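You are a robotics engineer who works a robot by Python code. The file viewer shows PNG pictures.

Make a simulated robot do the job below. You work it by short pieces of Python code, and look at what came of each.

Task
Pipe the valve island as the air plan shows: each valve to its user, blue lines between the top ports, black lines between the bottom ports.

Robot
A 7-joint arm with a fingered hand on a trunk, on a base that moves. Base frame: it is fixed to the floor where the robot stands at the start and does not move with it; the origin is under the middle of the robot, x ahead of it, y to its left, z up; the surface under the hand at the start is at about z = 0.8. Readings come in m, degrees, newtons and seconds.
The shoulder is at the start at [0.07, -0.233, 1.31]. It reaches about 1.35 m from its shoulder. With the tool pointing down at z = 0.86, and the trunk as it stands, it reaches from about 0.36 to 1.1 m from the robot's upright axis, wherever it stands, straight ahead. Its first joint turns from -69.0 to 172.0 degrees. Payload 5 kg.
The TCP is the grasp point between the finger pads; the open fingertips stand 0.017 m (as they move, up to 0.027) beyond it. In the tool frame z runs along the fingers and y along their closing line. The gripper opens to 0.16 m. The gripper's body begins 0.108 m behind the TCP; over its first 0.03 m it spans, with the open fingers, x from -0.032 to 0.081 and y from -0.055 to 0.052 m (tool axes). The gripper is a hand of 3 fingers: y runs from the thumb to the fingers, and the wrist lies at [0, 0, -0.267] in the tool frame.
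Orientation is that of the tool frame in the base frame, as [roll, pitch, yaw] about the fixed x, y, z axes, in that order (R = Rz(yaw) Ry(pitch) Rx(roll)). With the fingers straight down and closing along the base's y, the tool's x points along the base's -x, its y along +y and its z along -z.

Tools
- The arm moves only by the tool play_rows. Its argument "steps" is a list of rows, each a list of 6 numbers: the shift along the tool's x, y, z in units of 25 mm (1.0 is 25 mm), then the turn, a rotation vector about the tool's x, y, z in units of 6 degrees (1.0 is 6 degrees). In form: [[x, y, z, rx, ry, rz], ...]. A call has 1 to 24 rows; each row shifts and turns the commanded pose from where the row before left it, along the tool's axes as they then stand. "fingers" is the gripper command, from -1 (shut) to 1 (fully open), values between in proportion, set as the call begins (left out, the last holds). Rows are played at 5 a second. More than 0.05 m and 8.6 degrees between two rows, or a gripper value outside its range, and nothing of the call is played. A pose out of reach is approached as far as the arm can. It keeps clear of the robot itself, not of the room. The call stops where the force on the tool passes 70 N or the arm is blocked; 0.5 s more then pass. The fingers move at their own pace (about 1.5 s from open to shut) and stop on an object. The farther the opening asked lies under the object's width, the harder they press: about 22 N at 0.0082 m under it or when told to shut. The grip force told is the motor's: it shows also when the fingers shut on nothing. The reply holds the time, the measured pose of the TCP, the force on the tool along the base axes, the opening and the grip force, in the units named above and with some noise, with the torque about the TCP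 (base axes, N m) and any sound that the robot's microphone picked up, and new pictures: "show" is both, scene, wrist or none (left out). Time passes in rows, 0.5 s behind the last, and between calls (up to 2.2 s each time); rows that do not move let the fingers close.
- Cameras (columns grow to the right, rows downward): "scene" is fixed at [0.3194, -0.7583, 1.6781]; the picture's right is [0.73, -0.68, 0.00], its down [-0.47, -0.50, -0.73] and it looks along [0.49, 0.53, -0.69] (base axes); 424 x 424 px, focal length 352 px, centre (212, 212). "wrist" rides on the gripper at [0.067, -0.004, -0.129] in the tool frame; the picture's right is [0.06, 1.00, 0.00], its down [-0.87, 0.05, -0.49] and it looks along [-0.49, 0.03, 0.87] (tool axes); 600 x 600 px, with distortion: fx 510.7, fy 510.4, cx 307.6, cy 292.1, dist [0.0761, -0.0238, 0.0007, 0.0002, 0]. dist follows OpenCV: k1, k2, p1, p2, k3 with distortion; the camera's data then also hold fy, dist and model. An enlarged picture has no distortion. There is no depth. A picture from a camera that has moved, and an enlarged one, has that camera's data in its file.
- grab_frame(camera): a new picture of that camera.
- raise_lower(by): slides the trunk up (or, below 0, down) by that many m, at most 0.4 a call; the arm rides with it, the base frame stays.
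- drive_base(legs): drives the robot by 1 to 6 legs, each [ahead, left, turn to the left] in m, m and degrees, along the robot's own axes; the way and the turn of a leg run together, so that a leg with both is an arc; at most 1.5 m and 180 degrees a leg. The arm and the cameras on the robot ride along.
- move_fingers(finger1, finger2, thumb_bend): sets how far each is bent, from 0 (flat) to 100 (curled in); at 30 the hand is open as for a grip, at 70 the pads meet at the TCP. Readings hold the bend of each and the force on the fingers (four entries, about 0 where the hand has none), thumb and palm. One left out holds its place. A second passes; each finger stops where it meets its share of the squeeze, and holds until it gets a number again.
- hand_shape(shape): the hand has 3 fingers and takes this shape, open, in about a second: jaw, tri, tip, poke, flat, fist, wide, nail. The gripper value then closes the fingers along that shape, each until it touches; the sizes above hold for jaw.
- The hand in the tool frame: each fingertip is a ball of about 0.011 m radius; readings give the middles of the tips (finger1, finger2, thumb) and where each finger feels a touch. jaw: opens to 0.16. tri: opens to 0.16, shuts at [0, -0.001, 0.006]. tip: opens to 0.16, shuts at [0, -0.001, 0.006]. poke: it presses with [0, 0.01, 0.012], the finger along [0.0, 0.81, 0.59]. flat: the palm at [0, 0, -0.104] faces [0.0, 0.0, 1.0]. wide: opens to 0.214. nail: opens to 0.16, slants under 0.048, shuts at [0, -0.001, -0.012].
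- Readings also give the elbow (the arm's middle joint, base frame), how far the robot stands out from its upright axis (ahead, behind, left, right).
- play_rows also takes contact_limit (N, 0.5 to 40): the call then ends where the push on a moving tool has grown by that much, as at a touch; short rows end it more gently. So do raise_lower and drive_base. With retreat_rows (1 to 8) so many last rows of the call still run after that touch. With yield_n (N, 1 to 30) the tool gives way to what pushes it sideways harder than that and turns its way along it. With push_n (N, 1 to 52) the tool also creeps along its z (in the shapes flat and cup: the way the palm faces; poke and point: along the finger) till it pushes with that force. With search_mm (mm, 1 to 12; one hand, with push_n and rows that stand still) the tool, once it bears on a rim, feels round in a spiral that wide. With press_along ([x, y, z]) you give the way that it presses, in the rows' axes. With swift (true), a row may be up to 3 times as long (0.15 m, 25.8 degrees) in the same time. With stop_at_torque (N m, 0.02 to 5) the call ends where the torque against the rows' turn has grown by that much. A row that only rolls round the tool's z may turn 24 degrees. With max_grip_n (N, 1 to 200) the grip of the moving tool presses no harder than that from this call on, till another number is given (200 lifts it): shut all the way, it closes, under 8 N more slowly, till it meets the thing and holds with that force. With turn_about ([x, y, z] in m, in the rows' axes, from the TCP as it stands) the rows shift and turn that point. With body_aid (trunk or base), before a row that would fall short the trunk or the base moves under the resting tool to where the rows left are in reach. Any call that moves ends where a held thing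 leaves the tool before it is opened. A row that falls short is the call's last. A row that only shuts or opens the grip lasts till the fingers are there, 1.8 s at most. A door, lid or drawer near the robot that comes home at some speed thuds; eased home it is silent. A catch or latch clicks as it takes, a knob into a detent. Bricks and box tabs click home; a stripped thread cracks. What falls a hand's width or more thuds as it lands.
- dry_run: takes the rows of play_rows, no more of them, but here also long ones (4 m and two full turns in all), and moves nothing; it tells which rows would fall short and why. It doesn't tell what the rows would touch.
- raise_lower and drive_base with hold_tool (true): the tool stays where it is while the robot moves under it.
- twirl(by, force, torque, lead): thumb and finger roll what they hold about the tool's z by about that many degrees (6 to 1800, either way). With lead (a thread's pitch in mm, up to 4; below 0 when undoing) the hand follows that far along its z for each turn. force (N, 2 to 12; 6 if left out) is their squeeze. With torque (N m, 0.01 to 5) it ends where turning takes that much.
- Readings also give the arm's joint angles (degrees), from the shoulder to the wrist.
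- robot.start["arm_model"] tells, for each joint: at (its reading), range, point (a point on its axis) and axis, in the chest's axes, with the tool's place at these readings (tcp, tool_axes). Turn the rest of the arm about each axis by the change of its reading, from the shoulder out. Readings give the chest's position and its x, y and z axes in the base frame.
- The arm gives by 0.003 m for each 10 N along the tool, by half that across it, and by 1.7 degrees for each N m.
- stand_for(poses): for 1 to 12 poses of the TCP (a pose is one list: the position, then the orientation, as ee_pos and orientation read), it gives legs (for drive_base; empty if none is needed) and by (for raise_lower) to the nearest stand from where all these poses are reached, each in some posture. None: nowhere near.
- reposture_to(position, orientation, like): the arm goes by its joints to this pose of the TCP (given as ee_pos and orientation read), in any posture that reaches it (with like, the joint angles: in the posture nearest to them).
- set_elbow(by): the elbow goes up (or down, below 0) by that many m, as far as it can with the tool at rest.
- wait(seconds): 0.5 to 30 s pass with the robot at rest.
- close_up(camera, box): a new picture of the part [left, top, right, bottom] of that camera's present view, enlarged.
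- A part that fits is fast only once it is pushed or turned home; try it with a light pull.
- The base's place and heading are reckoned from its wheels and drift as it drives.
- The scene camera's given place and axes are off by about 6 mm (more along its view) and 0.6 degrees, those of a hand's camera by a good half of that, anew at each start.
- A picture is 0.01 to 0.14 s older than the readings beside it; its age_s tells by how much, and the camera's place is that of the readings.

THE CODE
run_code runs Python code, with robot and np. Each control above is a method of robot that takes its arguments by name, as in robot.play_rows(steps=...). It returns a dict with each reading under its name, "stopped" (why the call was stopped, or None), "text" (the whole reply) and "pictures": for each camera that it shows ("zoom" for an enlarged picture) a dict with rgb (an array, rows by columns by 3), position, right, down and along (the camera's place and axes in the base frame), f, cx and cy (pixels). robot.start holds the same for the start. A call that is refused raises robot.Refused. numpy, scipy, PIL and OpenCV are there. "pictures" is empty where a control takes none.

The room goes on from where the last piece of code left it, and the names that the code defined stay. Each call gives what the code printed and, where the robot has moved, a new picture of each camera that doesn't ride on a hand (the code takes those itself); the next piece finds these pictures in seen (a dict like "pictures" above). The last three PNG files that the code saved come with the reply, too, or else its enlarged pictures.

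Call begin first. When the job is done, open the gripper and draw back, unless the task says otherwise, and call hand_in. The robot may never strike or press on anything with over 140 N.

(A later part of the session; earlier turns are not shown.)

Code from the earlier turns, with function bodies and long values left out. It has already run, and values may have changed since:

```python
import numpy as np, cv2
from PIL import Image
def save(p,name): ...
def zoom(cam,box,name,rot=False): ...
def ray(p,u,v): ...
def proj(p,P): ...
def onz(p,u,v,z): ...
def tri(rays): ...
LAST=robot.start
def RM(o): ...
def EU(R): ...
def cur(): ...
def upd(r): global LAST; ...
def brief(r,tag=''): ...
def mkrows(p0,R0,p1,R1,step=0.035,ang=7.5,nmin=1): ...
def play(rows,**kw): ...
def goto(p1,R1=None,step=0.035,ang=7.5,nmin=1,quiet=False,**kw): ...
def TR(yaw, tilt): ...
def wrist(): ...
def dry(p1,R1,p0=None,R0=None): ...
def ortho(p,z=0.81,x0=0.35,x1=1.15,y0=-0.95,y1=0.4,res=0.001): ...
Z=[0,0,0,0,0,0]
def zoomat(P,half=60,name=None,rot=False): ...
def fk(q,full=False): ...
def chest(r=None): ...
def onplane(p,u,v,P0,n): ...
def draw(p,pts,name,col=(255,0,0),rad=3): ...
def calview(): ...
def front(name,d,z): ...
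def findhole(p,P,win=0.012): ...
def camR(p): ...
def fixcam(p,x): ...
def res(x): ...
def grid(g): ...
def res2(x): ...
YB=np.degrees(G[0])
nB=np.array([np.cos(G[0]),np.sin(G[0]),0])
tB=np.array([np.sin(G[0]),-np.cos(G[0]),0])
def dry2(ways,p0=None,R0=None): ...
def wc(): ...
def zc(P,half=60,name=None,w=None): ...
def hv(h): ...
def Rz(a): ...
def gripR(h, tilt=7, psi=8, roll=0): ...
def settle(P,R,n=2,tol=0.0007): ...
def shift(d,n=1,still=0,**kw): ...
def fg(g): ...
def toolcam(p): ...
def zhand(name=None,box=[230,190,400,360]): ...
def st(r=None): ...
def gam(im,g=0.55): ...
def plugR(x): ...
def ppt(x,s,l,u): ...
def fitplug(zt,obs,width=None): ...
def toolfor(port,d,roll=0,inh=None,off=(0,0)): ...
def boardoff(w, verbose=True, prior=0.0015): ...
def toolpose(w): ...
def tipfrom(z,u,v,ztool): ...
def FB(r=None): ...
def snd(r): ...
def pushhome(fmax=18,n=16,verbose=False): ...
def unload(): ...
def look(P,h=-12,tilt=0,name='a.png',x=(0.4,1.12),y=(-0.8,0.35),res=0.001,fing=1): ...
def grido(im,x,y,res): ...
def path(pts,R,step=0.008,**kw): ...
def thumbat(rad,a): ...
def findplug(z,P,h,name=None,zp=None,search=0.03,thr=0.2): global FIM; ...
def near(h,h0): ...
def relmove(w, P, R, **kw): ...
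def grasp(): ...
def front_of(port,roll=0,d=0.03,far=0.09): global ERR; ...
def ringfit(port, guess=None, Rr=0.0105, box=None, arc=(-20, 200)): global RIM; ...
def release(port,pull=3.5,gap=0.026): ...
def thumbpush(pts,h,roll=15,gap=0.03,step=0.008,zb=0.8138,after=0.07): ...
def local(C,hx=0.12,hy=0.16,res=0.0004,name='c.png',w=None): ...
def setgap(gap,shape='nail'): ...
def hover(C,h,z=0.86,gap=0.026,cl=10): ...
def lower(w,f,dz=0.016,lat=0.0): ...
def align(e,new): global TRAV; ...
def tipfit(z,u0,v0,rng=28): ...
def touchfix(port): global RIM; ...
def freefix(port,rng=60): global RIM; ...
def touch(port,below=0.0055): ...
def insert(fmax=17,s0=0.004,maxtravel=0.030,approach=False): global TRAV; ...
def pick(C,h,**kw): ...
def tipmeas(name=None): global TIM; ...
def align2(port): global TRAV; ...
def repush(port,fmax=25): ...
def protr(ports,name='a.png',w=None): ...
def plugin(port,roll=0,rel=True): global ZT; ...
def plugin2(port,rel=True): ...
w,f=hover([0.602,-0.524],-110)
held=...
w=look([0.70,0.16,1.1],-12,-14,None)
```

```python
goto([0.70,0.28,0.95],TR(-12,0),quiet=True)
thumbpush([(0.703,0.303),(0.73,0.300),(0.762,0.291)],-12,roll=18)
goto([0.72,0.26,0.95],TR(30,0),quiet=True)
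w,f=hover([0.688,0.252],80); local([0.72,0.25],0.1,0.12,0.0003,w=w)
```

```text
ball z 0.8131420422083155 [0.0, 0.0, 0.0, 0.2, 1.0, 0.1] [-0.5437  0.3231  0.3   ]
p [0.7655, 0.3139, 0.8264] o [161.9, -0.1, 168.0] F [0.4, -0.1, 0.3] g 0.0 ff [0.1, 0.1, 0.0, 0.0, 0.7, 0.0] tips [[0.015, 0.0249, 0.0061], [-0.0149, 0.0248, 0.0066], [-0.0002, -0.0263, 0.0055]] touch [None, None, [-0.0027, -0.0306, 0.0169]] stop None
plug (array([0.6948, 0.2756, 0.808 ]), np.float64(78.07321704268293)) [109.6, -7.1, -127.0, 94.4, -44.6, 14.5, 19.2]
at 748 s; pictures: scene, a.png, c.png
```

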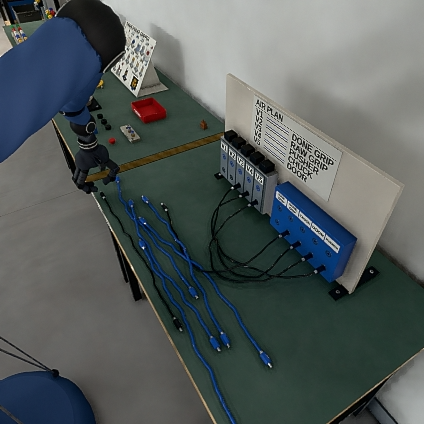

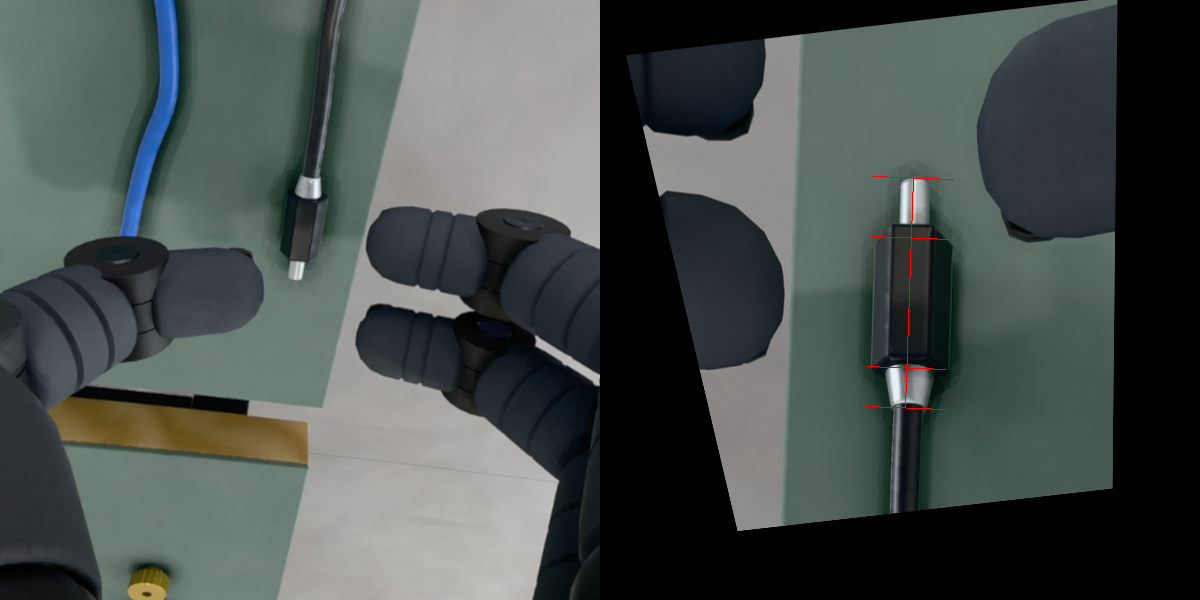

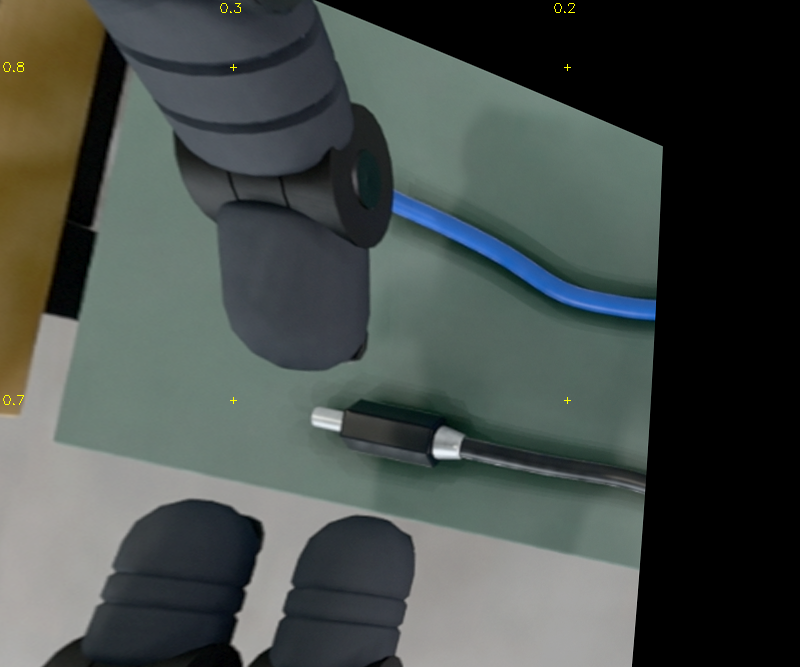

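```python
def lowgrasp(w,f):
    w=lower(w,f)
    if w is None or LAST['ee_pos'][2]>0.802: print('not down'); return False
    grasp(); good=LAST['finger forces'][1]>1 and LAST['finger forces'][4]>2; print('held',good); return good
if lowgrasp(w,f):
    goto([0.70,0.20,0.97],gripR(75,5,3),step=0.02,ang=6,quiet=True)
    goto([0.82,0.08,0.98],gripR(45,5,3),step=0.02,ang=6,quiet=True); st()
    goto([0.90,-0.02,0.93],gripR(10,5,3),step=0.02,ang=6,quiet=True); st()
    plugin('V2b',-12)
```

```text
fine [-0.134  -0.6173  0.    ] -1.3506926713738494
p [0.6885, 0.2378, 0.8001] o [-179.8, 4.8, -98.9] F [0.24, 0.02, 1.22] g 0.1 ff [1.3, 0.0, 0.0, 0.0, 0.0, 0.1] tips [[0.0153, 0.0235, -0.0121], [-0.0147, 0.0242, -0.0119], [-0.0005, -0.025, -0.0128]] touch [[0.0212, 0.0167, -0.0007], None, None] stop None
p [0.6887, 0.2382, 0.8007] o [-179.8, 4.8, -98.9] F [-0.53, -0.45, 3.46] g 5.1 ff [1.3, 3.6, 0.0, 0.0, 6.2, 0.0] tips [[0.0145, 0.0075, -0.0118], [-0.0157, 0.0147, -0.0122], [-0.0003, -0.0167, -0.0129]] touch [[0.0175, 0.0063, -0.0014], [-0.017, 0.0073, -0.0071], [0.0014, -0.0088, -0.009]] stop None
p [0.6887, 0.2387, 0.8351] o [-179.7, 4.8, -99.0] F [-0.1, -0.52, 0.04] g 22.1 ff [0.0, 11.8, 0.0, 0.0, 22.5, 0.0] tips [[0.0148, 0.0059, -0.0101], [-0.0156, 0.0136, -0.0111], [0.0001, -0.0154, -0.0132]] touch [None, [-0.0177, 0.0064, -0.0025], [-0.0027, -0.0073, -0.0052]] stop None
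held True
p [0.8216, 0.0808, 0.9804] o [-179.3, 5.3, -132.0] F [0.3, 1.0, 0.7] g 21.9 ff [0.1, 11.7, 0.0, 0.1, 22.1, 0.0] tips [[0.0148, 0.0059, -0.0101], [-0.0156, 0.0136, -0.0111], [0.0001, -0.0154, -0.0132]] touch [None, [-0.0174, 0.0066, -0.0033], [-0.0029, -0.0069, -0.0058]] stop None
p [0.8997, -0.0215, 0.9297] o [-179.8, 4.9, -166.9] F [0.5, 0.5, 0.1] g 22.2 ff [0.1, 11.9, 0.0, 0.1, 22.4, 0.0] tips [[0.0145, 0.006, -0.011], [-0.0156, 0.0136, -0.0111], [-0.0004, -0.0139, -0.0122]] touch [None, [-0.0167, 0.0065, -0.0041], [-0.003, -0.0071, -0.0052]] stop None
tip [-0.0375 -0.0012  0.001 ] 1.86
tip [-0.038  -0.0009  0.001 ] 2.08
p [0.9896, -0.051, 0.8714] o [-168.1, 5.6, 170.9] F [-0.52, 0.15, 0.9] g 21.8 ff [0.0, 11.3, 0.0, 0.1, 22.8, 0.1] tips [[0.0145, 0.006, -0.011], [-0.0156, 0.0136, -0.0111], [0.0004, -0.0152, -0.014]] touch [None, [-0.0167, 0.0058, -0.0042], [-0.0027, -0.0069, -0.0051]] stop None
holes ['V1b', 'V2b'] off mm (in,right,up) [-1.6996 -0.0138 -1.0687] res 0.17876905343075578
in,right,up [29.7957 -0.4899 -2.017 ]
[99.0, -0.2, -129.8, 54.2, -70.4, 19.5, 64.9]
touch at 0.002 [0.3, 0.5, 0.5, 0.6, 0.8, 1.0, 1.4, 5.2] [-5.3741 -0.0987  0.13  ] 21.8
ring off [-0.4118  0.0282 -0.9249] q 0.013 tipfit 2.63 -2 -10 tip now [-0.0382 -0.001   0.0022] right,up 1.74 7.25
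free: q 0.023 tipfit 2.9 -1 1 tip [-0.0382 -0.0011  0.0021] in,right,up [ 2.08  0.27 -1.26]
free: q 0.012 tipfit 3.01 0 0 tip [-0.0382 -0.0011  0.0021] in,right,up [ 1.67 -0.03  0.46]
-0.2/0.1(-1,-0) 1.3/0.1(-1,-0) 2.3/2.4(0,-1) 3.5/3.3(-0,-0) 5.0/3.6(-0,-1) 6.0/5.6(-1,-1) 6.8/8.5(-1,-1) 7.5/11.9(1,-1) 9.7/9.1(-1,-1) 11.2/8.8(-0,0)* 12.0/11.9(1,0) 12.7/15.1(1,1) 13.3/19.2(2,1) 13.5/24.3(2,2) ['heard: snap']
p [1.0315, -0.0595, 0.8701] o [-168.1, 5.2, 170.8] F [-24.14, 3.53, 2.48] g 22.4 ff [0.0, 12.0, 0.0, 0.0, 28.5, 0.0] tips [[0.0148, 0.0073, -0.0099], [-0.0144, 0.0134, -0.01], [-0.0003, -0.0141, -0.0125]] touch [None, [-0.0166, 0.0067, -0.0032], [0.001, -0.006, -0.0051]] stop None
ok True
pull [-8.6, -2.6, 1.0, 3.5] []
unloaded [ 1.0944 -1.272   0.87  ]
open [ 0.0747 -0.221   0.41  ] [0.0, 0.0, 0.0, 0.0, 0.1, 0.0]
at 808 s; pictures: scene, c.png, a.png, b.png
```

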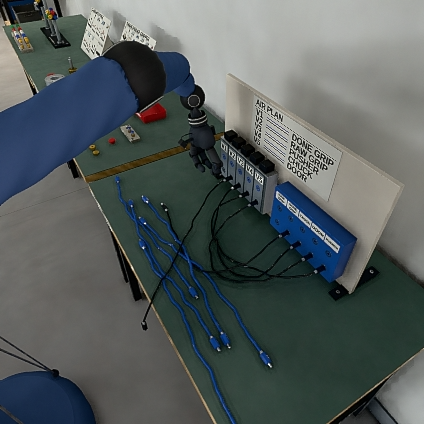

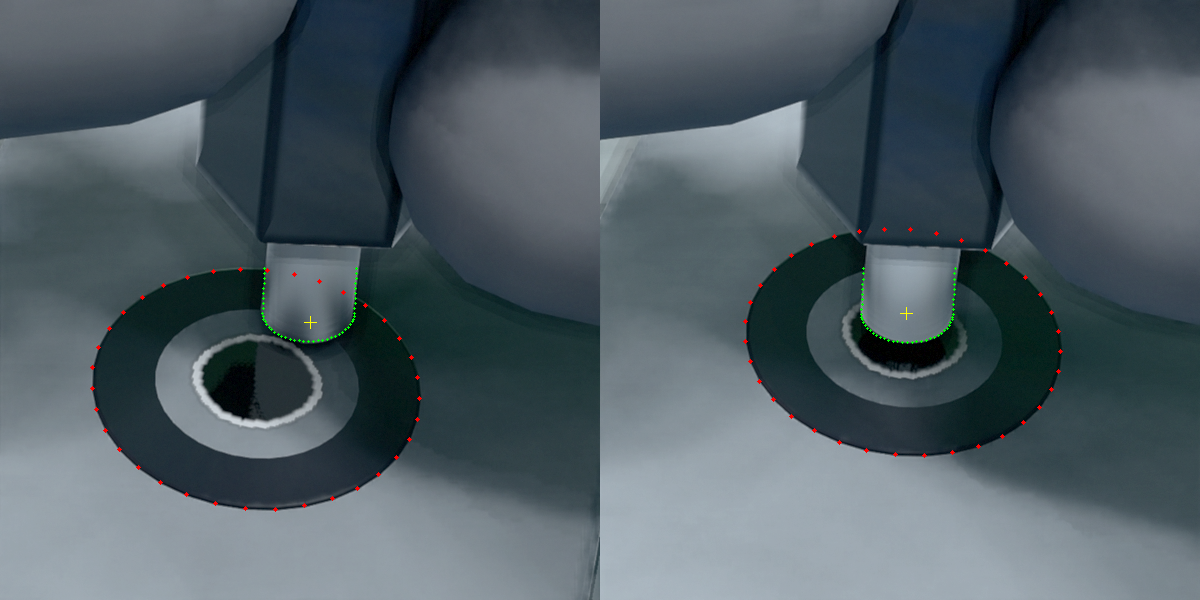

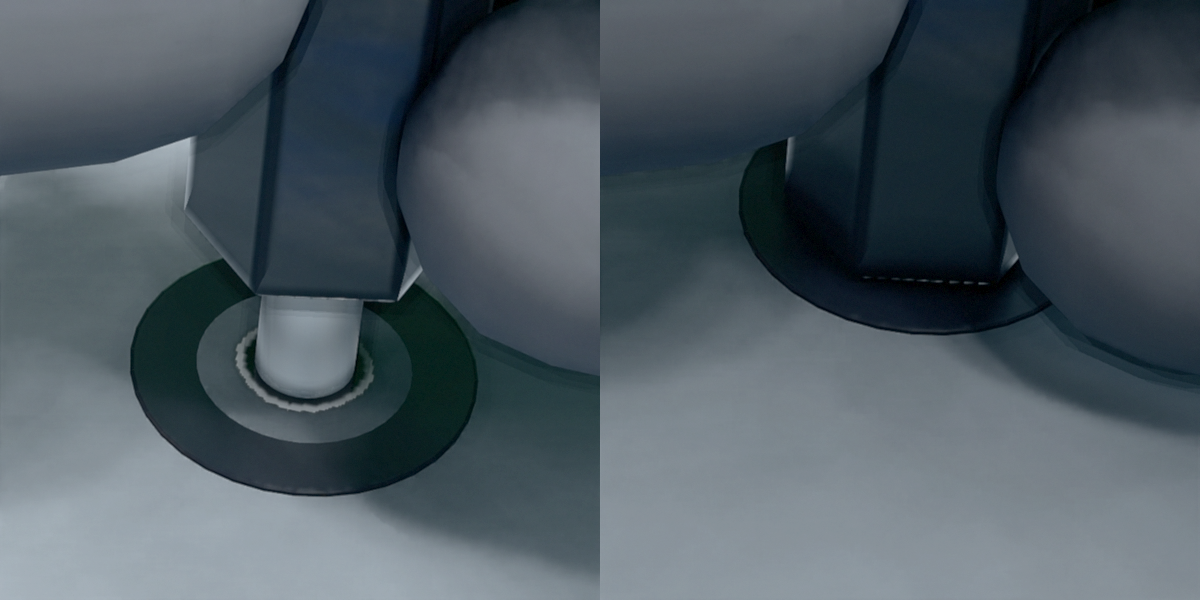

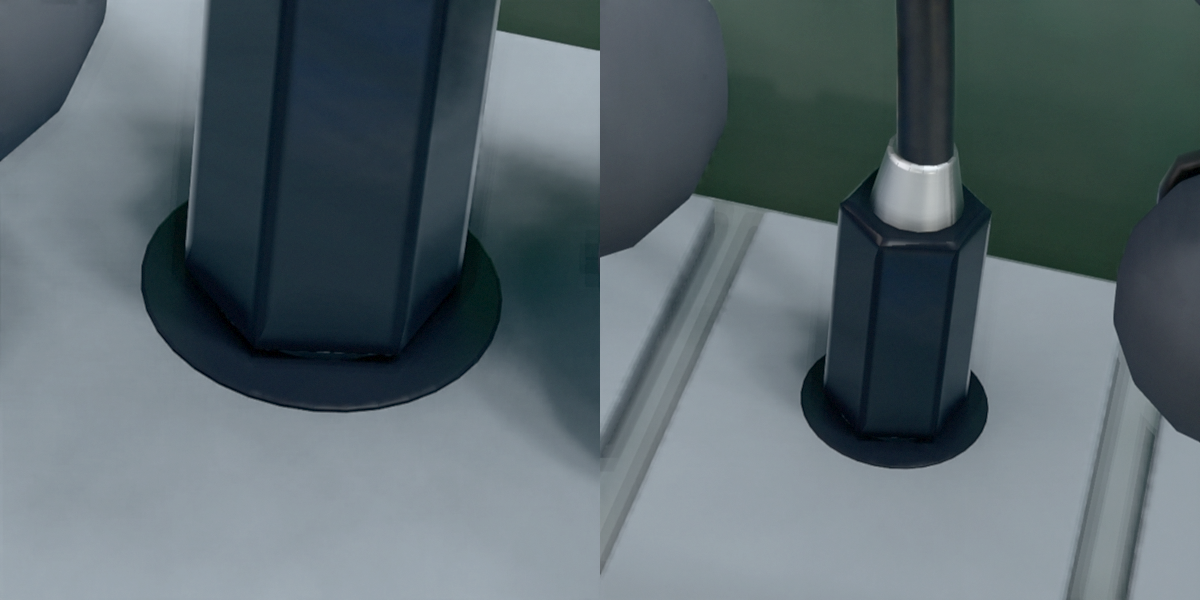

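```python
goto([0.85,-0.1,1.02],TR(-12,0),quiet=True)
wA=look([0.58,-0.15,1.02],-12,-15,None); local([0.62,-0.22],0.2,0.25,0.0005,w=wA); save(wA,'a.png'); print(LAST['joint angles'])
wB=look([0.56,-0.30,1.0],-12,-15,None); save(wB,'b.png'); print(LAST['joint angles'])
```

```text
t 812.8 p [0.5779, -0.1509, 1.0183] o [-179.8, -15.2, 168.2] F [-0.3, -0.1, 0.0] gap 0.1593 g 0.0 stop None
[115.6, 37.2, -115.8, 121.6, -70.5, 27.0, 93.8]
 t 815.0 p [0.5636, -0.299, 1.0] o [179.9, -14.7, 168.2] F [-0.2, -0.7, -0.8] gap 0.1593 g 0.0 stop None
[119.3, 51.3, -122.9, 123.4, -75.5, 24.1, 79.4]
at 816 s; pictures: scene, c.png, a.png, b.png
```

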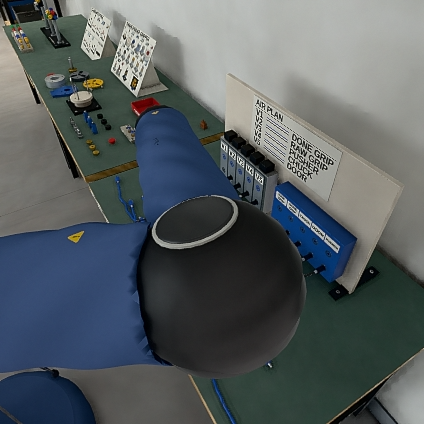

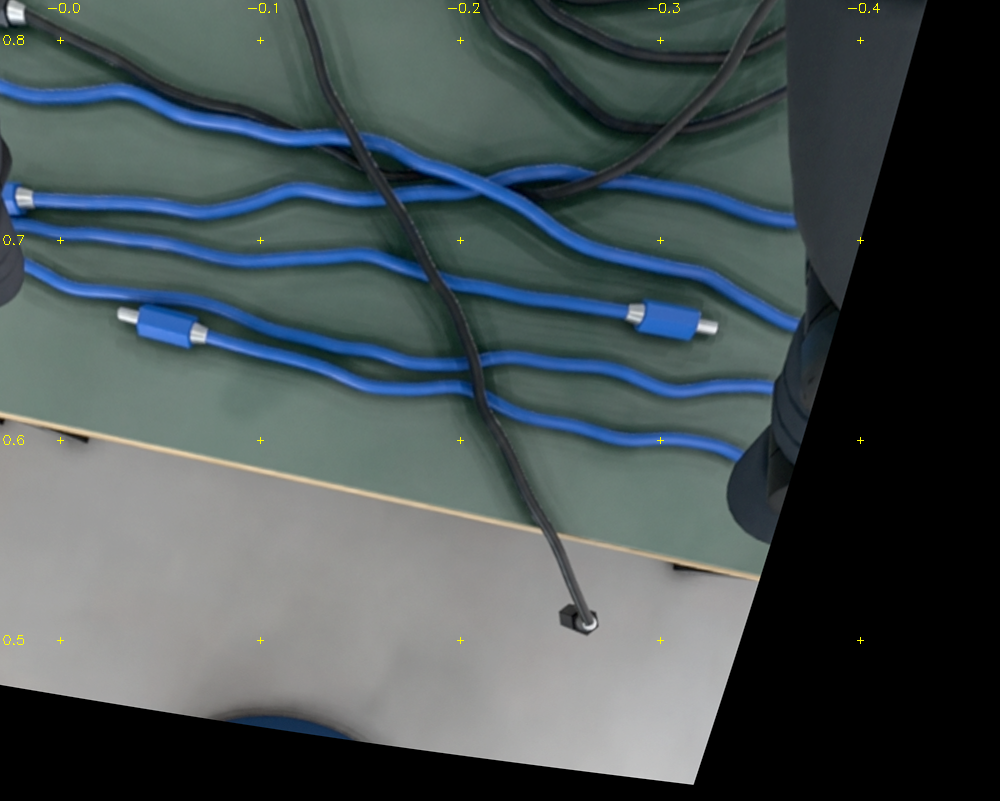

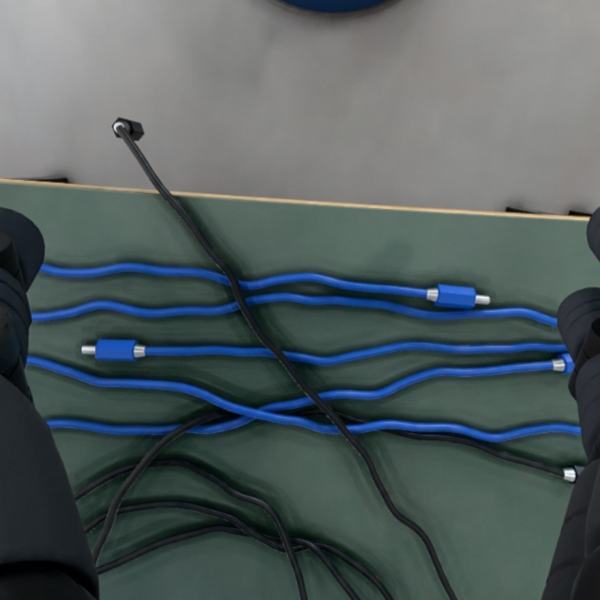

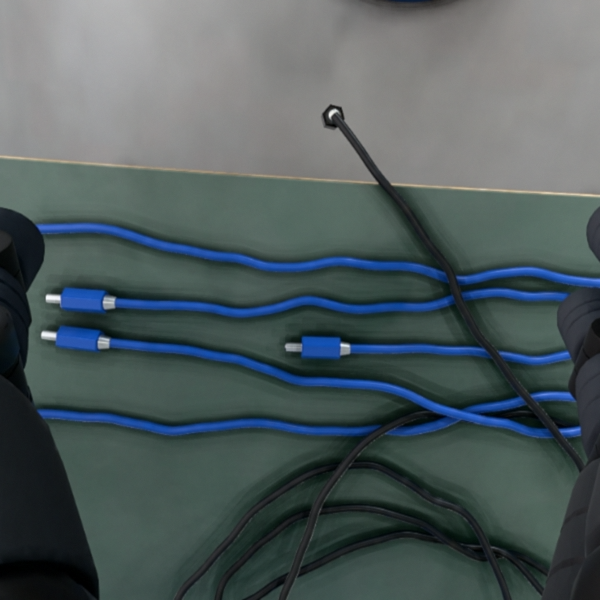

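```python
print(tri([ray(wA,120,127),ray(wB,335,116)]))
print('edge',onz(wB,392,181,0.8),onz(wB,200,168,0.8))
Jp=tri([ray(wA,120,127),ray(wB,335,116)])[0]
r=upd(robot.hand_shape(shape='jaw'))
dry([Jp[0],Jp[1],0.79],TR(-12,0))
goto([Jp[0]-0.005,Jp[1],0.87],TR(-12,0),fingers=fg(0.05)); play([Z]*5); print(LAST['joint angles'])
w=wc(); save(w,'a.png'); za=zc(Jp-[0,0,0.02],90,'b.png',w)
```

```text
(array([ 0.5062, -0.2704,  0.7847]), [0.00011877657595288428, 0.0001187765759529885])
edge [ 0.5528 -0.2395  0.8   ] [ 0.526  -0.3632  0.8   ]
every row is in reach
fingertips at the last pose, as now bent (base frame): [[0.51, -0.178, 0.785], [0.54, -0.185, 0.785], [0.486, -0.36, 0.786]]
 t 818.8 p [0.502, -0.2711, 0.8683] o [179.8, 0.0, 167.8] F [1.0, -0.5, 0.0] gap 0.0505 g 0.1 stop None
[108.3, 51.0, -126.8, 137.1, -66.3, -8.2, 92.9]
at 820 s; pictures: scene, a.png, b.png
```

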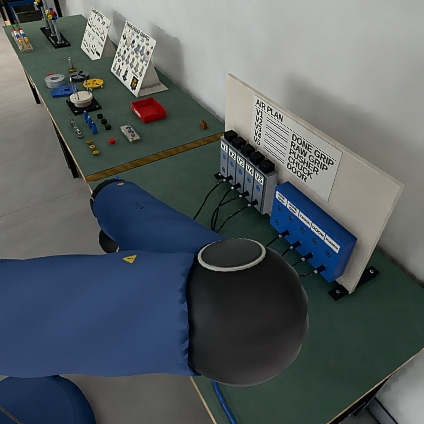

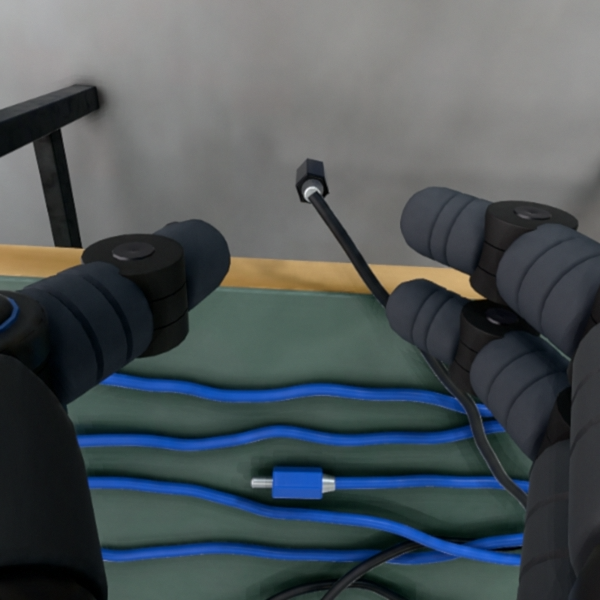

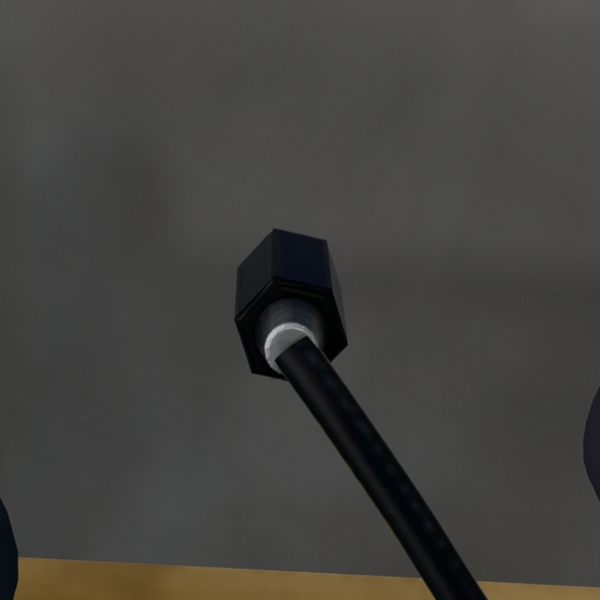

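```python
Jp=tri([ray(wA,120,127),ray(wB,335,116),ray(za,292,350)]); print(Jp); Jp=Jp[0]
R=TR(YB,0); P=np.array([Jp[0],Jp[1],0.83])-nB*0.002-tB*0.001
relmove(w,P,R,step=0.01)
r=shift([0,0,0.773-0.83],12,2,contact_limit=4); st(); a=wc()['rgb']
if not r['stopped']:
    r=play([Z]*12,fingers=-1,max_grip_n=12); st()
Image.fromarray(gam(np.hstack([a,wc()['rgb']]),0.75)).save('a.png')
```

```text
(array([ 0.5064, -0.2708,  0.7854]), [0.0006384971554790101, 0.0005022363378644245, 0.0010807224079415424])
p [0.5057, -0.2681, 0.772] o [179.8, 0.0, 167.8] F [0.34, 0.1, -0.25] g 0.1 ff [0.0, 0.0, 0.1, 0.1, 0.0, 0.0] tips [[0.0156, 0.035, 0.0066], [-0.0149, 0.0353, 0.0067], [0.0003, -0.037, 0.005]] touch None stop None
p [0.5057, -0.2682, 0.7719] o [179.9, 0.0, 167.8] F [0.0, 0.0, -0.02] g 11.5 ff [8.3, 3.5, 0.1, 0.0, 9.2, 0.0] tips [[0.0155, 0.0109, 0.0072], [-0.016, 0.0047, 0.0044], [0.0001, -0.008, 0.0043]] touch [[0.0078, 0.0084, 0.006], [-0.007, 0.0066, 0.0042], [-0.0005, 0.0, 0.0042]] stop None
at 829 s; pictures: scene, a.png
```

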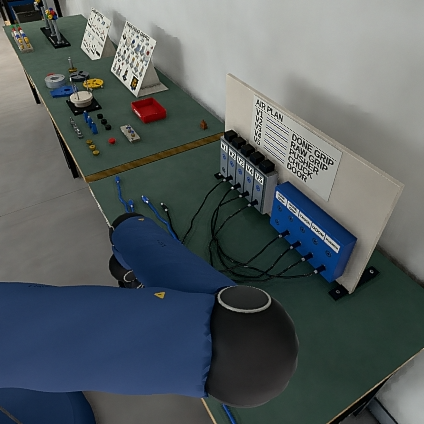

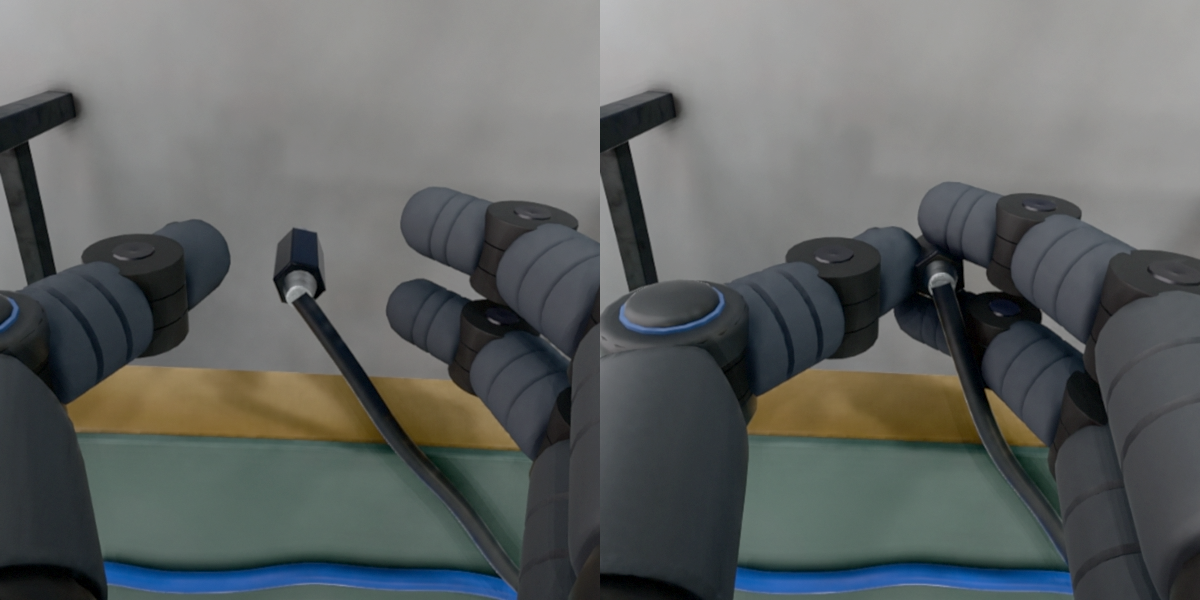

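```python
r=shift(np.array([0,0,0.06])-nB*0.002,5); st()
C0=np.array([1.023,-0.057,0]); ways=[]
for a,rad,z_,h_,t_ in [(-157,0.55,0.93,-5,0),(-145,0.55,0.94,15,-5),(-133,0.55,0.94,40,-15),(-123,0.545,0.93,65,-28),(-121.5,0.515,0.875,78,-38)]:
    P=C0+hv(a)*rad; P[2]=z_; ways.append((P,TR(h_,t_)))
r=dry2(ways)
if r['every row is in reach'] if 'every row is in reach' in r else False:
    pass
if 'every row is in reach' in r['text']:
    for P,R in ways:
        r=goto(P,R,step=0.015,ang=5)
        if r['stopped']: break
    st(); save(wc(),'a.png')
```

```text
p [0.5002, -0.2677, 0.8339] o [179.8, 0.0, 167.8] F [-0.2, 0.4, -0.2] g 11.8 ff [9.8, 4.9, 0.0, 0.1, 9.7, 0.0] tips [[0.0155, 0.0109, 0.0072], [-0.016, 0.0047, 0.0044], [0.0001, -0.008, 0.0043]] touch [[0.0075, 0.0082, 0.006], [-0.0072, 0.0074, 0.0044], [-0.0004, 0.0007, 0.0035]] stop None
8 every row is in reach
 t 834.9 p [0.5196, -0.2714, 0.9301] o [-179.8, -0.2, 174.8] F [0.4, 0.6, -0.4] gap 0.0 g 8.8 stop None
 t 837.1 p [0.5725, -0.3738, 0.9396] o [-179.7, -5.0, -164.9] F [0.6, -0.2, -1.1] gap 0.0 g 8.2 stop None
 t 839.3 p [0.6457, -0.4579, 0.9406] o [179.7, -14.5, -140.0] F [-0.3, 0.2, -0.3] gap 0.0 g 8.9 stop None
 t 841.3 p [0.7264, -0.5152, 0.9287] o [180.0, -28.5, -115.2] F [0.0, 0.1, -1.4] gap 0.0 g 8.3 stop None
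 t 842.9 p [0.7547, -0.4939, 0.8759] o [-179.7, -38.1, -102.1] F [1.2, -0.4, -1.0] gap 0.0 g 8.6 stop None
p [0.7547, -0.4939, 0.8759] o [-179.7, -38.1, -102.1] F [1.2, -0.4, -1.0] g 8.6 ff [9.1, 5.7, 0.0, 0.1, 6.9, 0.0] tips [[0.0155, 0.0109, 0.0072], [-0.0158, 0.0061, 0.0047], [0.0002, -0.0069, 0.0033]] touch [[0.0078, 0.0079, 0.0058], [-0.0067, 0.008, 0.0036], [-0.0001, 0.0007, 0.0057]] stop None
at 843 s; pictures: scene, a.png
```

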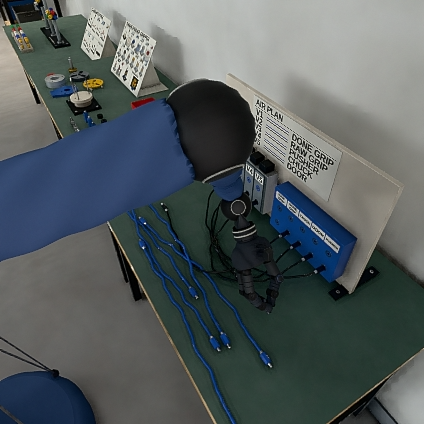

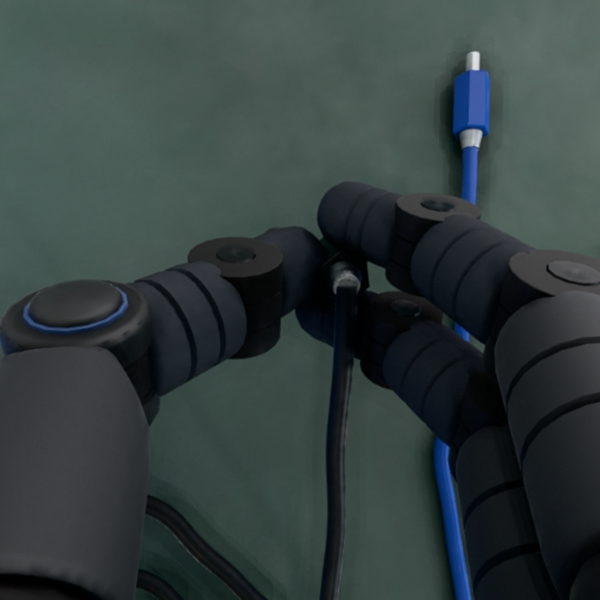

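```python
r=shift([0.008,0.002,-0.035],4); r=shift([0,0,-0.02],8,contact_limit=3); st()
r=play([Z]*6,fingers=fg(0.05)); r=shift([0,0.02,0.07],4,2)
goto([0.75,-0.48,0.96],TR(20,-10),quiet=True)
w=look([0.73,-0.49,0.98],-20,0,None); local([0.76,-0.49],w=w)
```

```text
p [0.763, -0.4934, 0.8276] o [-179.9, -37.8, -102.0] F [-0.1, -1.1, 1.4] g 10.1 ff [9.9, 5.9, 0.0, 0.0, 9.4, 0.0] tips [[0.0145, 0.0099, 0.0071], [-0.0146, 0.0054, 0.0045], [0.0002, -0.0069, 0.0033]] touch [[0.0076, 0.008, 0.0064], [-0.0071, 0.008, 0.0032], [-0.0002, 0.0014, 0.0041]] stop stopped in row 8: the force on the tool changed by as much as was asked; the commanded pose now lies on the row's line, as far along as the tool got
 t 854.6 p [0.7312, -0.4909, 0.9805] o [-179.7, -0.2, 159.9] F [-0.5, 0.7, -1.1] gap 0.1599 g 0.2 stop None
at 856 s; pictures: scene, c.png
```

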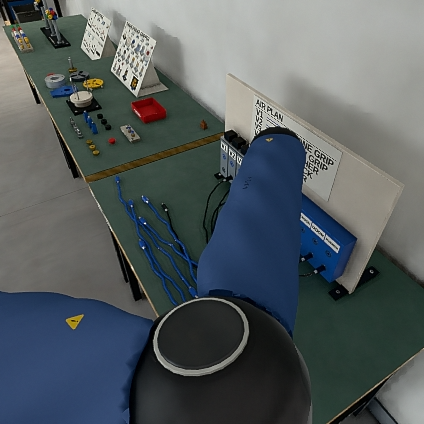

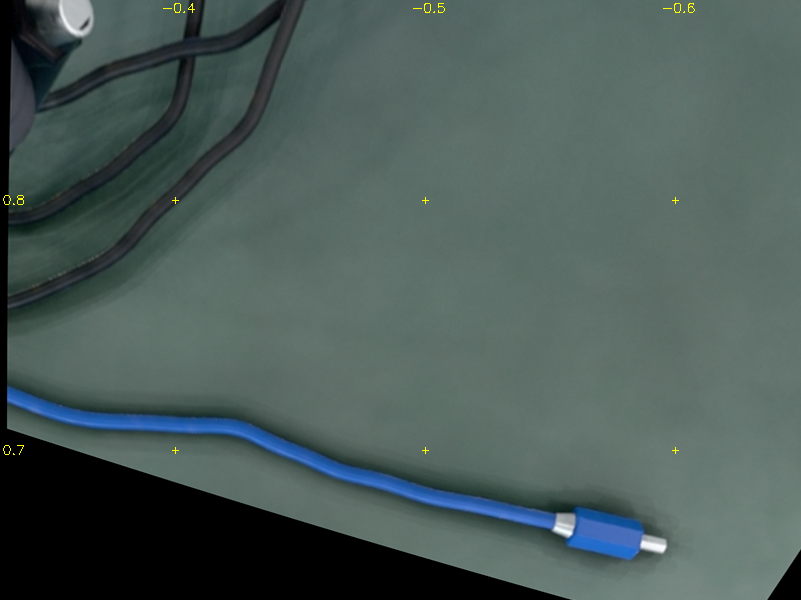

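```python
r=upd(robot.wait(seconds=0.5)); st(); w=wc(); Image.fromarray(gam(w['rgb'],0.7)).save('a.png'); z=zhand(None,[440,180,600,400]); Image.fromarray(gam(z['rgb'],0.6)).save('b.png')
```

```text
p [0.7313, -0.4909, 0.9804] o [-179.7, -0.4, 160.0] F [0.07, -0.14, -0.33] g 0.1 ff [5.8, 5.8, 0.1, 0.0, 0.0, 0.1] tips [[0.0146, 0.09, 0.006], [-0.0158, 0.091, 0.0057], [0.0009, -0.092, 0.0045]] touch [[0.0066, 0.0899, 0.0037], [-0.0063, 0.0901, 0.0047], None] stop None
at 857 s; pictures: scene, a.png, b.png
```

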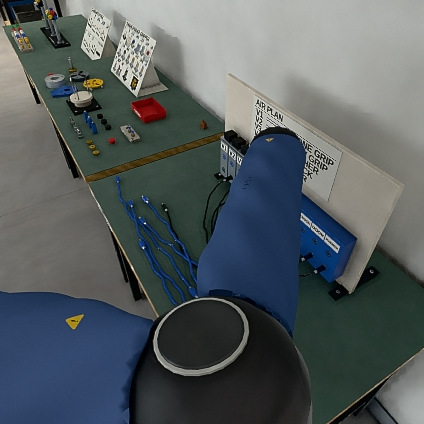

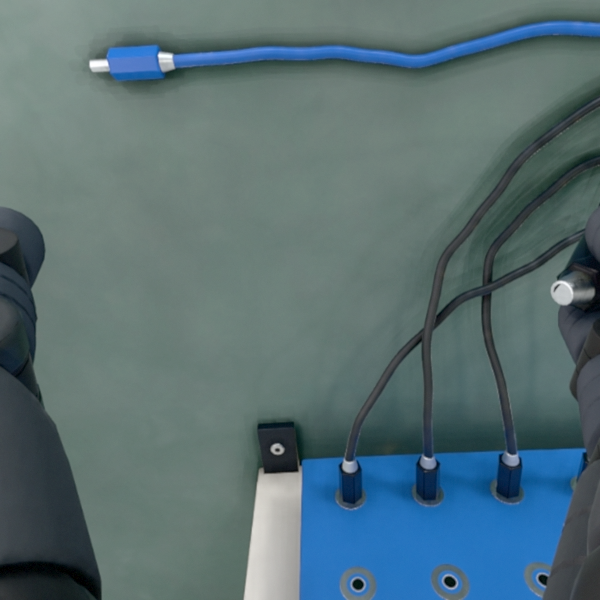

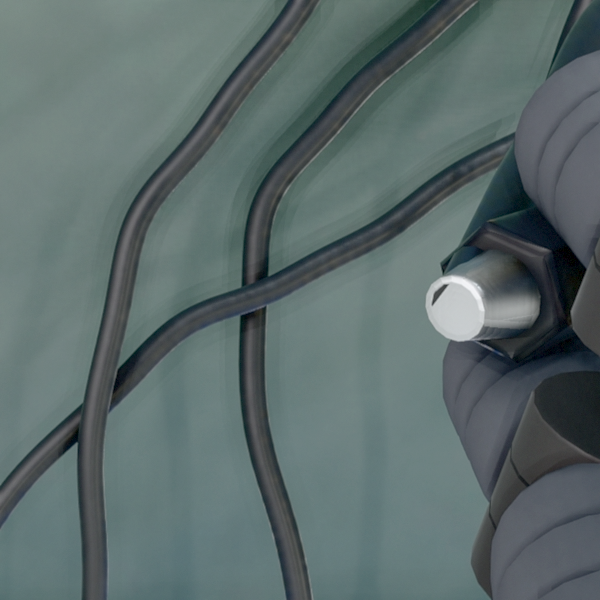

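```python
r=play([Z]*8,fingers=fg(0.04)); st()
goto([0.75,-0.50,0.94],TR(25,-10),step=0.015,ang=5,quiet=True)
goto([0.775,-0.495,0.88],TR(78,-38),step=0.015,ang=5); play([Z]*2); st(); Image.fromarray(gam(wc()['rgb'],0.7)).save('a.png')
```

```text
p [0.7314, -0.4908, 0.9804] o [-179.8, -0.4, 160.0] F [0.31, 0.31, -0.2] g 0.1 ff [5.6, 5.9, 0.1, 0.1, 0.0, 0.0] tips [[0.0155, 0.0305, 0.0064], [-0.0151, 0.0302, 0.0059], [-0.0007, -0.0322, 0.005]] touch [[0.0083, 0.0311, 0.0053], [-0.0069, 0.0306, 0.0049], None] stop None
 t 866.3 p [0.775, -0.4943, 0.8799] o [179.8, -37.9, -101.8] F [0.5, 0.5, 0.3] gap 0.0399 g 0.2 stop None
p [0.7756, -0.4946, 0.8796] o [179.9, -37.9, -101.8] F [-0.08, -0.36, 0.28] g 0.2 ff [6.0, 5.9, 0.0, 0.1, 0.1, 0.0] tips [[0.0148, 0.0307, 0.007], [-0.0149, 0.0312, 0.0072], [-0.0007, -0.0322, 0.005]] touch [[0.0071, 0.0319, 0.0053], [-0.0068, 0.0322, 0.005], None] stop None
at 867 s; pictures: scene, a.png
```

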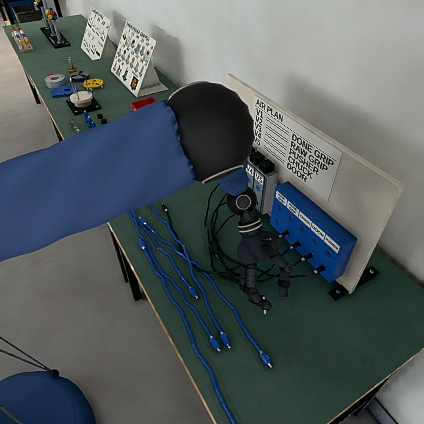

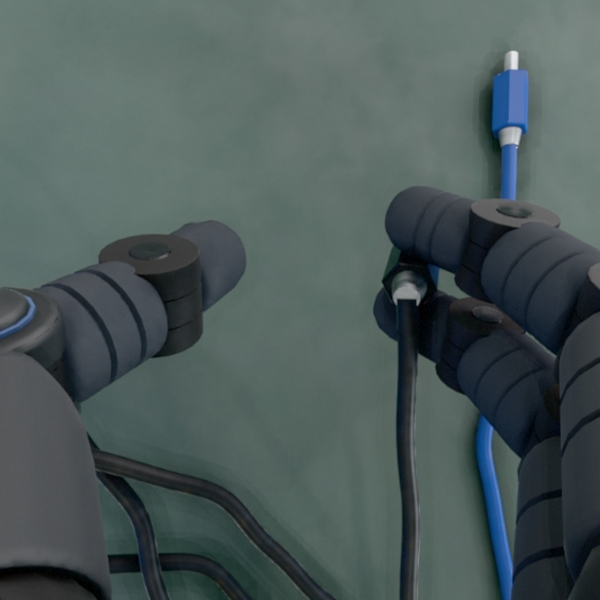

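```python
r=shift([0.018,-0.003,-0.038],4); r=shift([0,0,-0.02],8,contact_limit=3); st(); r=shift([0,0,0.002],1,1)
r=upd(robot.move_fingers(finger1=48)); st(); a=wc()['rgb']
r=upd(robot.move_fingers(finger2=52)); st(); b=wc()['rgb']
Image.fromarray(gam(np.hstack([a,b]),0.7)).save('a.png')
```

```text
p [0.7929, -0.4992, 0.8274] o [179.8, -37.9, -101.8] F [0.5, -0.3, 0.0] g 0.0 ff [6.1, 6.3, 0.1, 0.0, 0.0, 0.0] tips [[0.0147, 0.0304, 0.0068], [-0.0153, 0.0302, 0.0061], [-0.0007, -0.0322, 0.005]] touch [[0.0066, 0.0322, 0.0035], [-0.0082, 0.0309, 0.0054], None] stop stopped in row 8: the force on the tool changed by as much as was asked; the commanded pose now lies on the row's line, as far along as the tool got
p [0.7946, -0.4975, 0.8292] o [179.9, -38.0, -101.8] F [-0.33, -0.11, -0.07] g 0.1 ff [0.0, 0.1, 0.0, 0.0, 0.1, 0.1] tips [[0.0151, 0.0524, 0.0072], [-0.0147, 0.03, 0.0053], [-0.0007, -0.0322, 0.005]] touch None stop None
p [0.7946, -0.4976, 0.8292] o [179.9, -37.9, -101.8] F [-0.23, 0.18, -0.11] g 0.1 ff [0.0, 0.1, 0.0, 0.1, 0.0, 0.0] tips [[0.015, 0.0539, 0.0068], [-0.0157, 0.0459, 0.0074], [-0.0007, -0.0322, 0.005]] touch None stop None
at 873 s; pictures: scene, a.png
```

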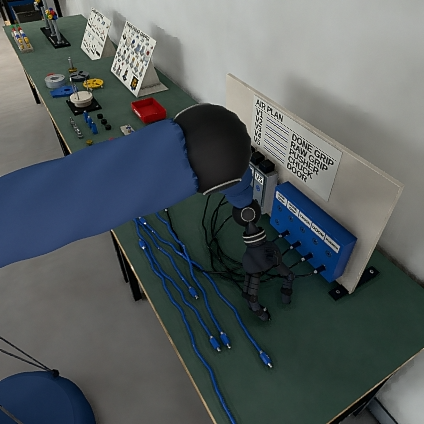

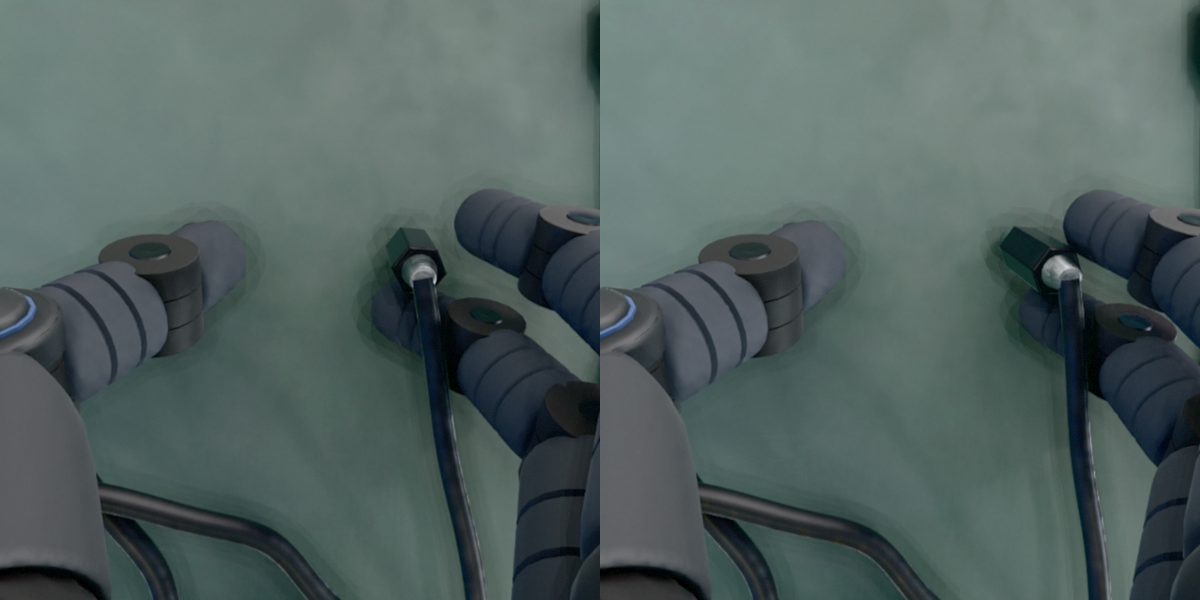

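```python
r=upd(robot.move_fingers(finger1=36,finger2=38)); st(); a=wc()['rgb']
r=play([Z]*4); b=wc()['rgb']
Image.fromarray(gam(np.hstack([a,b]),0.7)).save('a.png')
```

```text
p [0.7946, -0.4975, 0.8292] o [179.9, -37.9, -101.8] F [-0.14, 0.02, -0.18] g 0.0 ff [0.0, 0.1, 0.0, 0.0, 0.1, 0.1] tips [[0.0146, 0.0708, 0.0063], [-0.0159, 0.0685, 0.0057], [-0.0007, -0.0322, 0.005]] touch None stop None
at 876 s; pictures: scene, a.png
```

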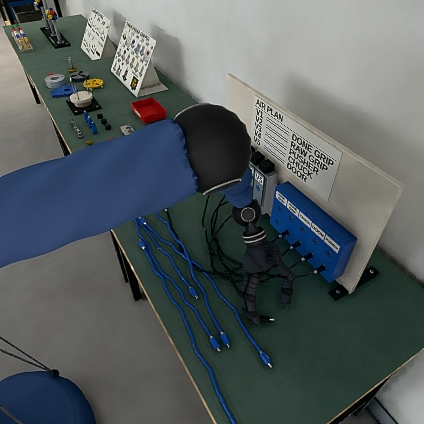

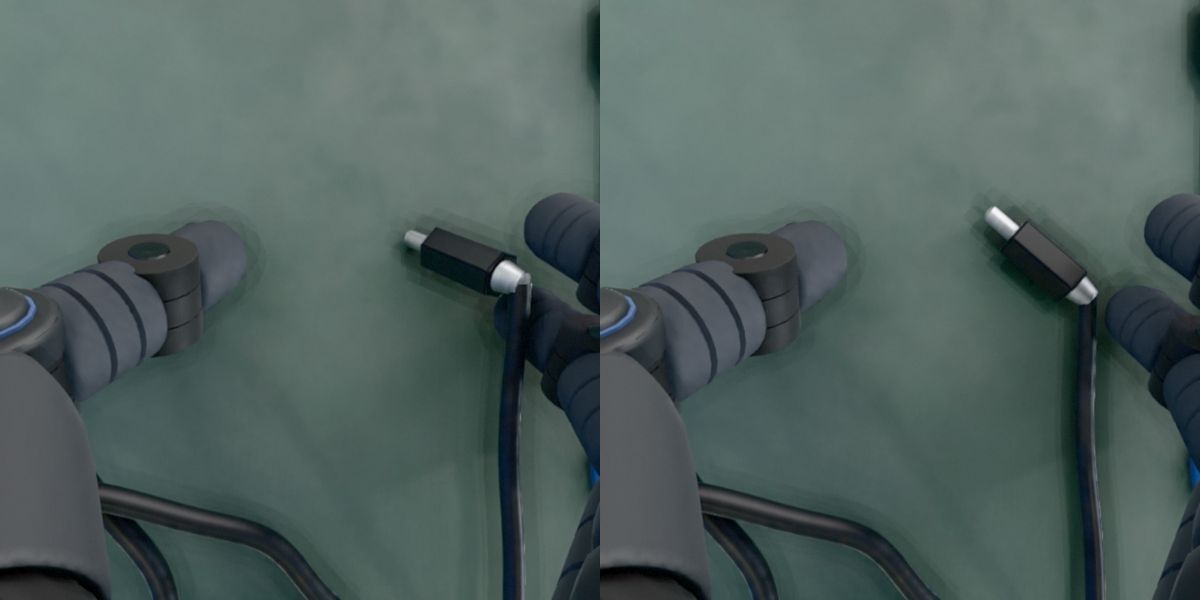

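```python
r=shift([-0.006,0,0.0],1); r=shift([0,0.01,0.08],4,1); st()
goto([0.75,-0.48,0.96],TR(20,-10),quiet=True)
w=look([0.72,-0.49,0.98],-20,-4,None); local([0.75,-0.49],w=w)
```

```text
p [0.7871, -0.4876, 0.9087] o [179.8, -37.9, -101.8] F [0.2, -0.5, -0.2] g 0.1 ff [0.0, 0.1, 0.0, 0.0, 0.0, 0.0] tips [[0.0156, 0.0774, 0.0067], [-0.0145, 0.0739, 0.0062], [-0.0007, -0.0322, 0.005]] touch None stop None
 t 881.8 p [0.718, -0.4902, 0.9777] o [179.9, -3.8, 159.8] F [-0.9, -0.6, -0.1] gap 0.1597 g 0.0 stop None
at 883 s; pictures: scene, c.png
```

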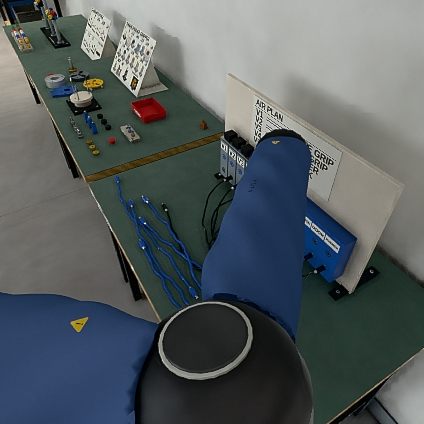

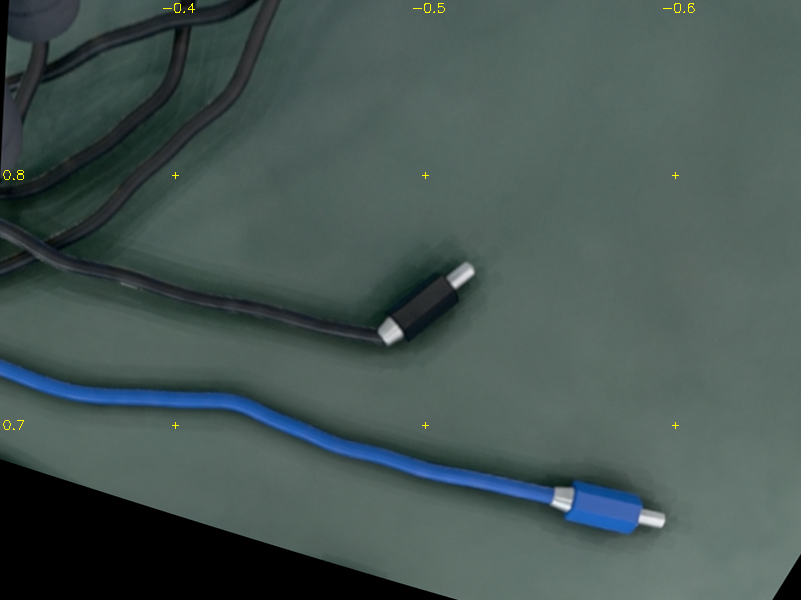

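```python
thumbpush([(0.721,-0.464),(0.748,-0.466)],-30,roll=18)
w=look([0.73,-0.49,0.95],-30,0,None); local([0.76,-0.49],w=w)
```

```text
ball z 0.8154101823230391 [0.0, 0.1, 0.0, 0.0, 2.1, 0.1] [ 1.6272 -0.0473  1.9   ]
p [0.7608, -0.4458, 0.8285] o [161.7, 0.2, 150.1] F [-1.1, -0.4, 1.1] g 0.1 ff [0.0, 0.0, 0.0, 0.0, 1.6, 0.0] tips [[0.0151, 0.0252, 0.0056], [-0.0151, 0.026, 0.0061], [-0.0006, -0.0266, 0.0047]] touch [None, None, [0.0023, -0.0309, 0.0184]] stop None
 t 895.4 p [0.7293, -0.4893, 0.9499] o [179.9, 0.1, 149.5] F [-0.3, 0.2, 0.1] gap 0.1446 g 0.1 stop None
at 896 s; pictures: scene, c.png
```

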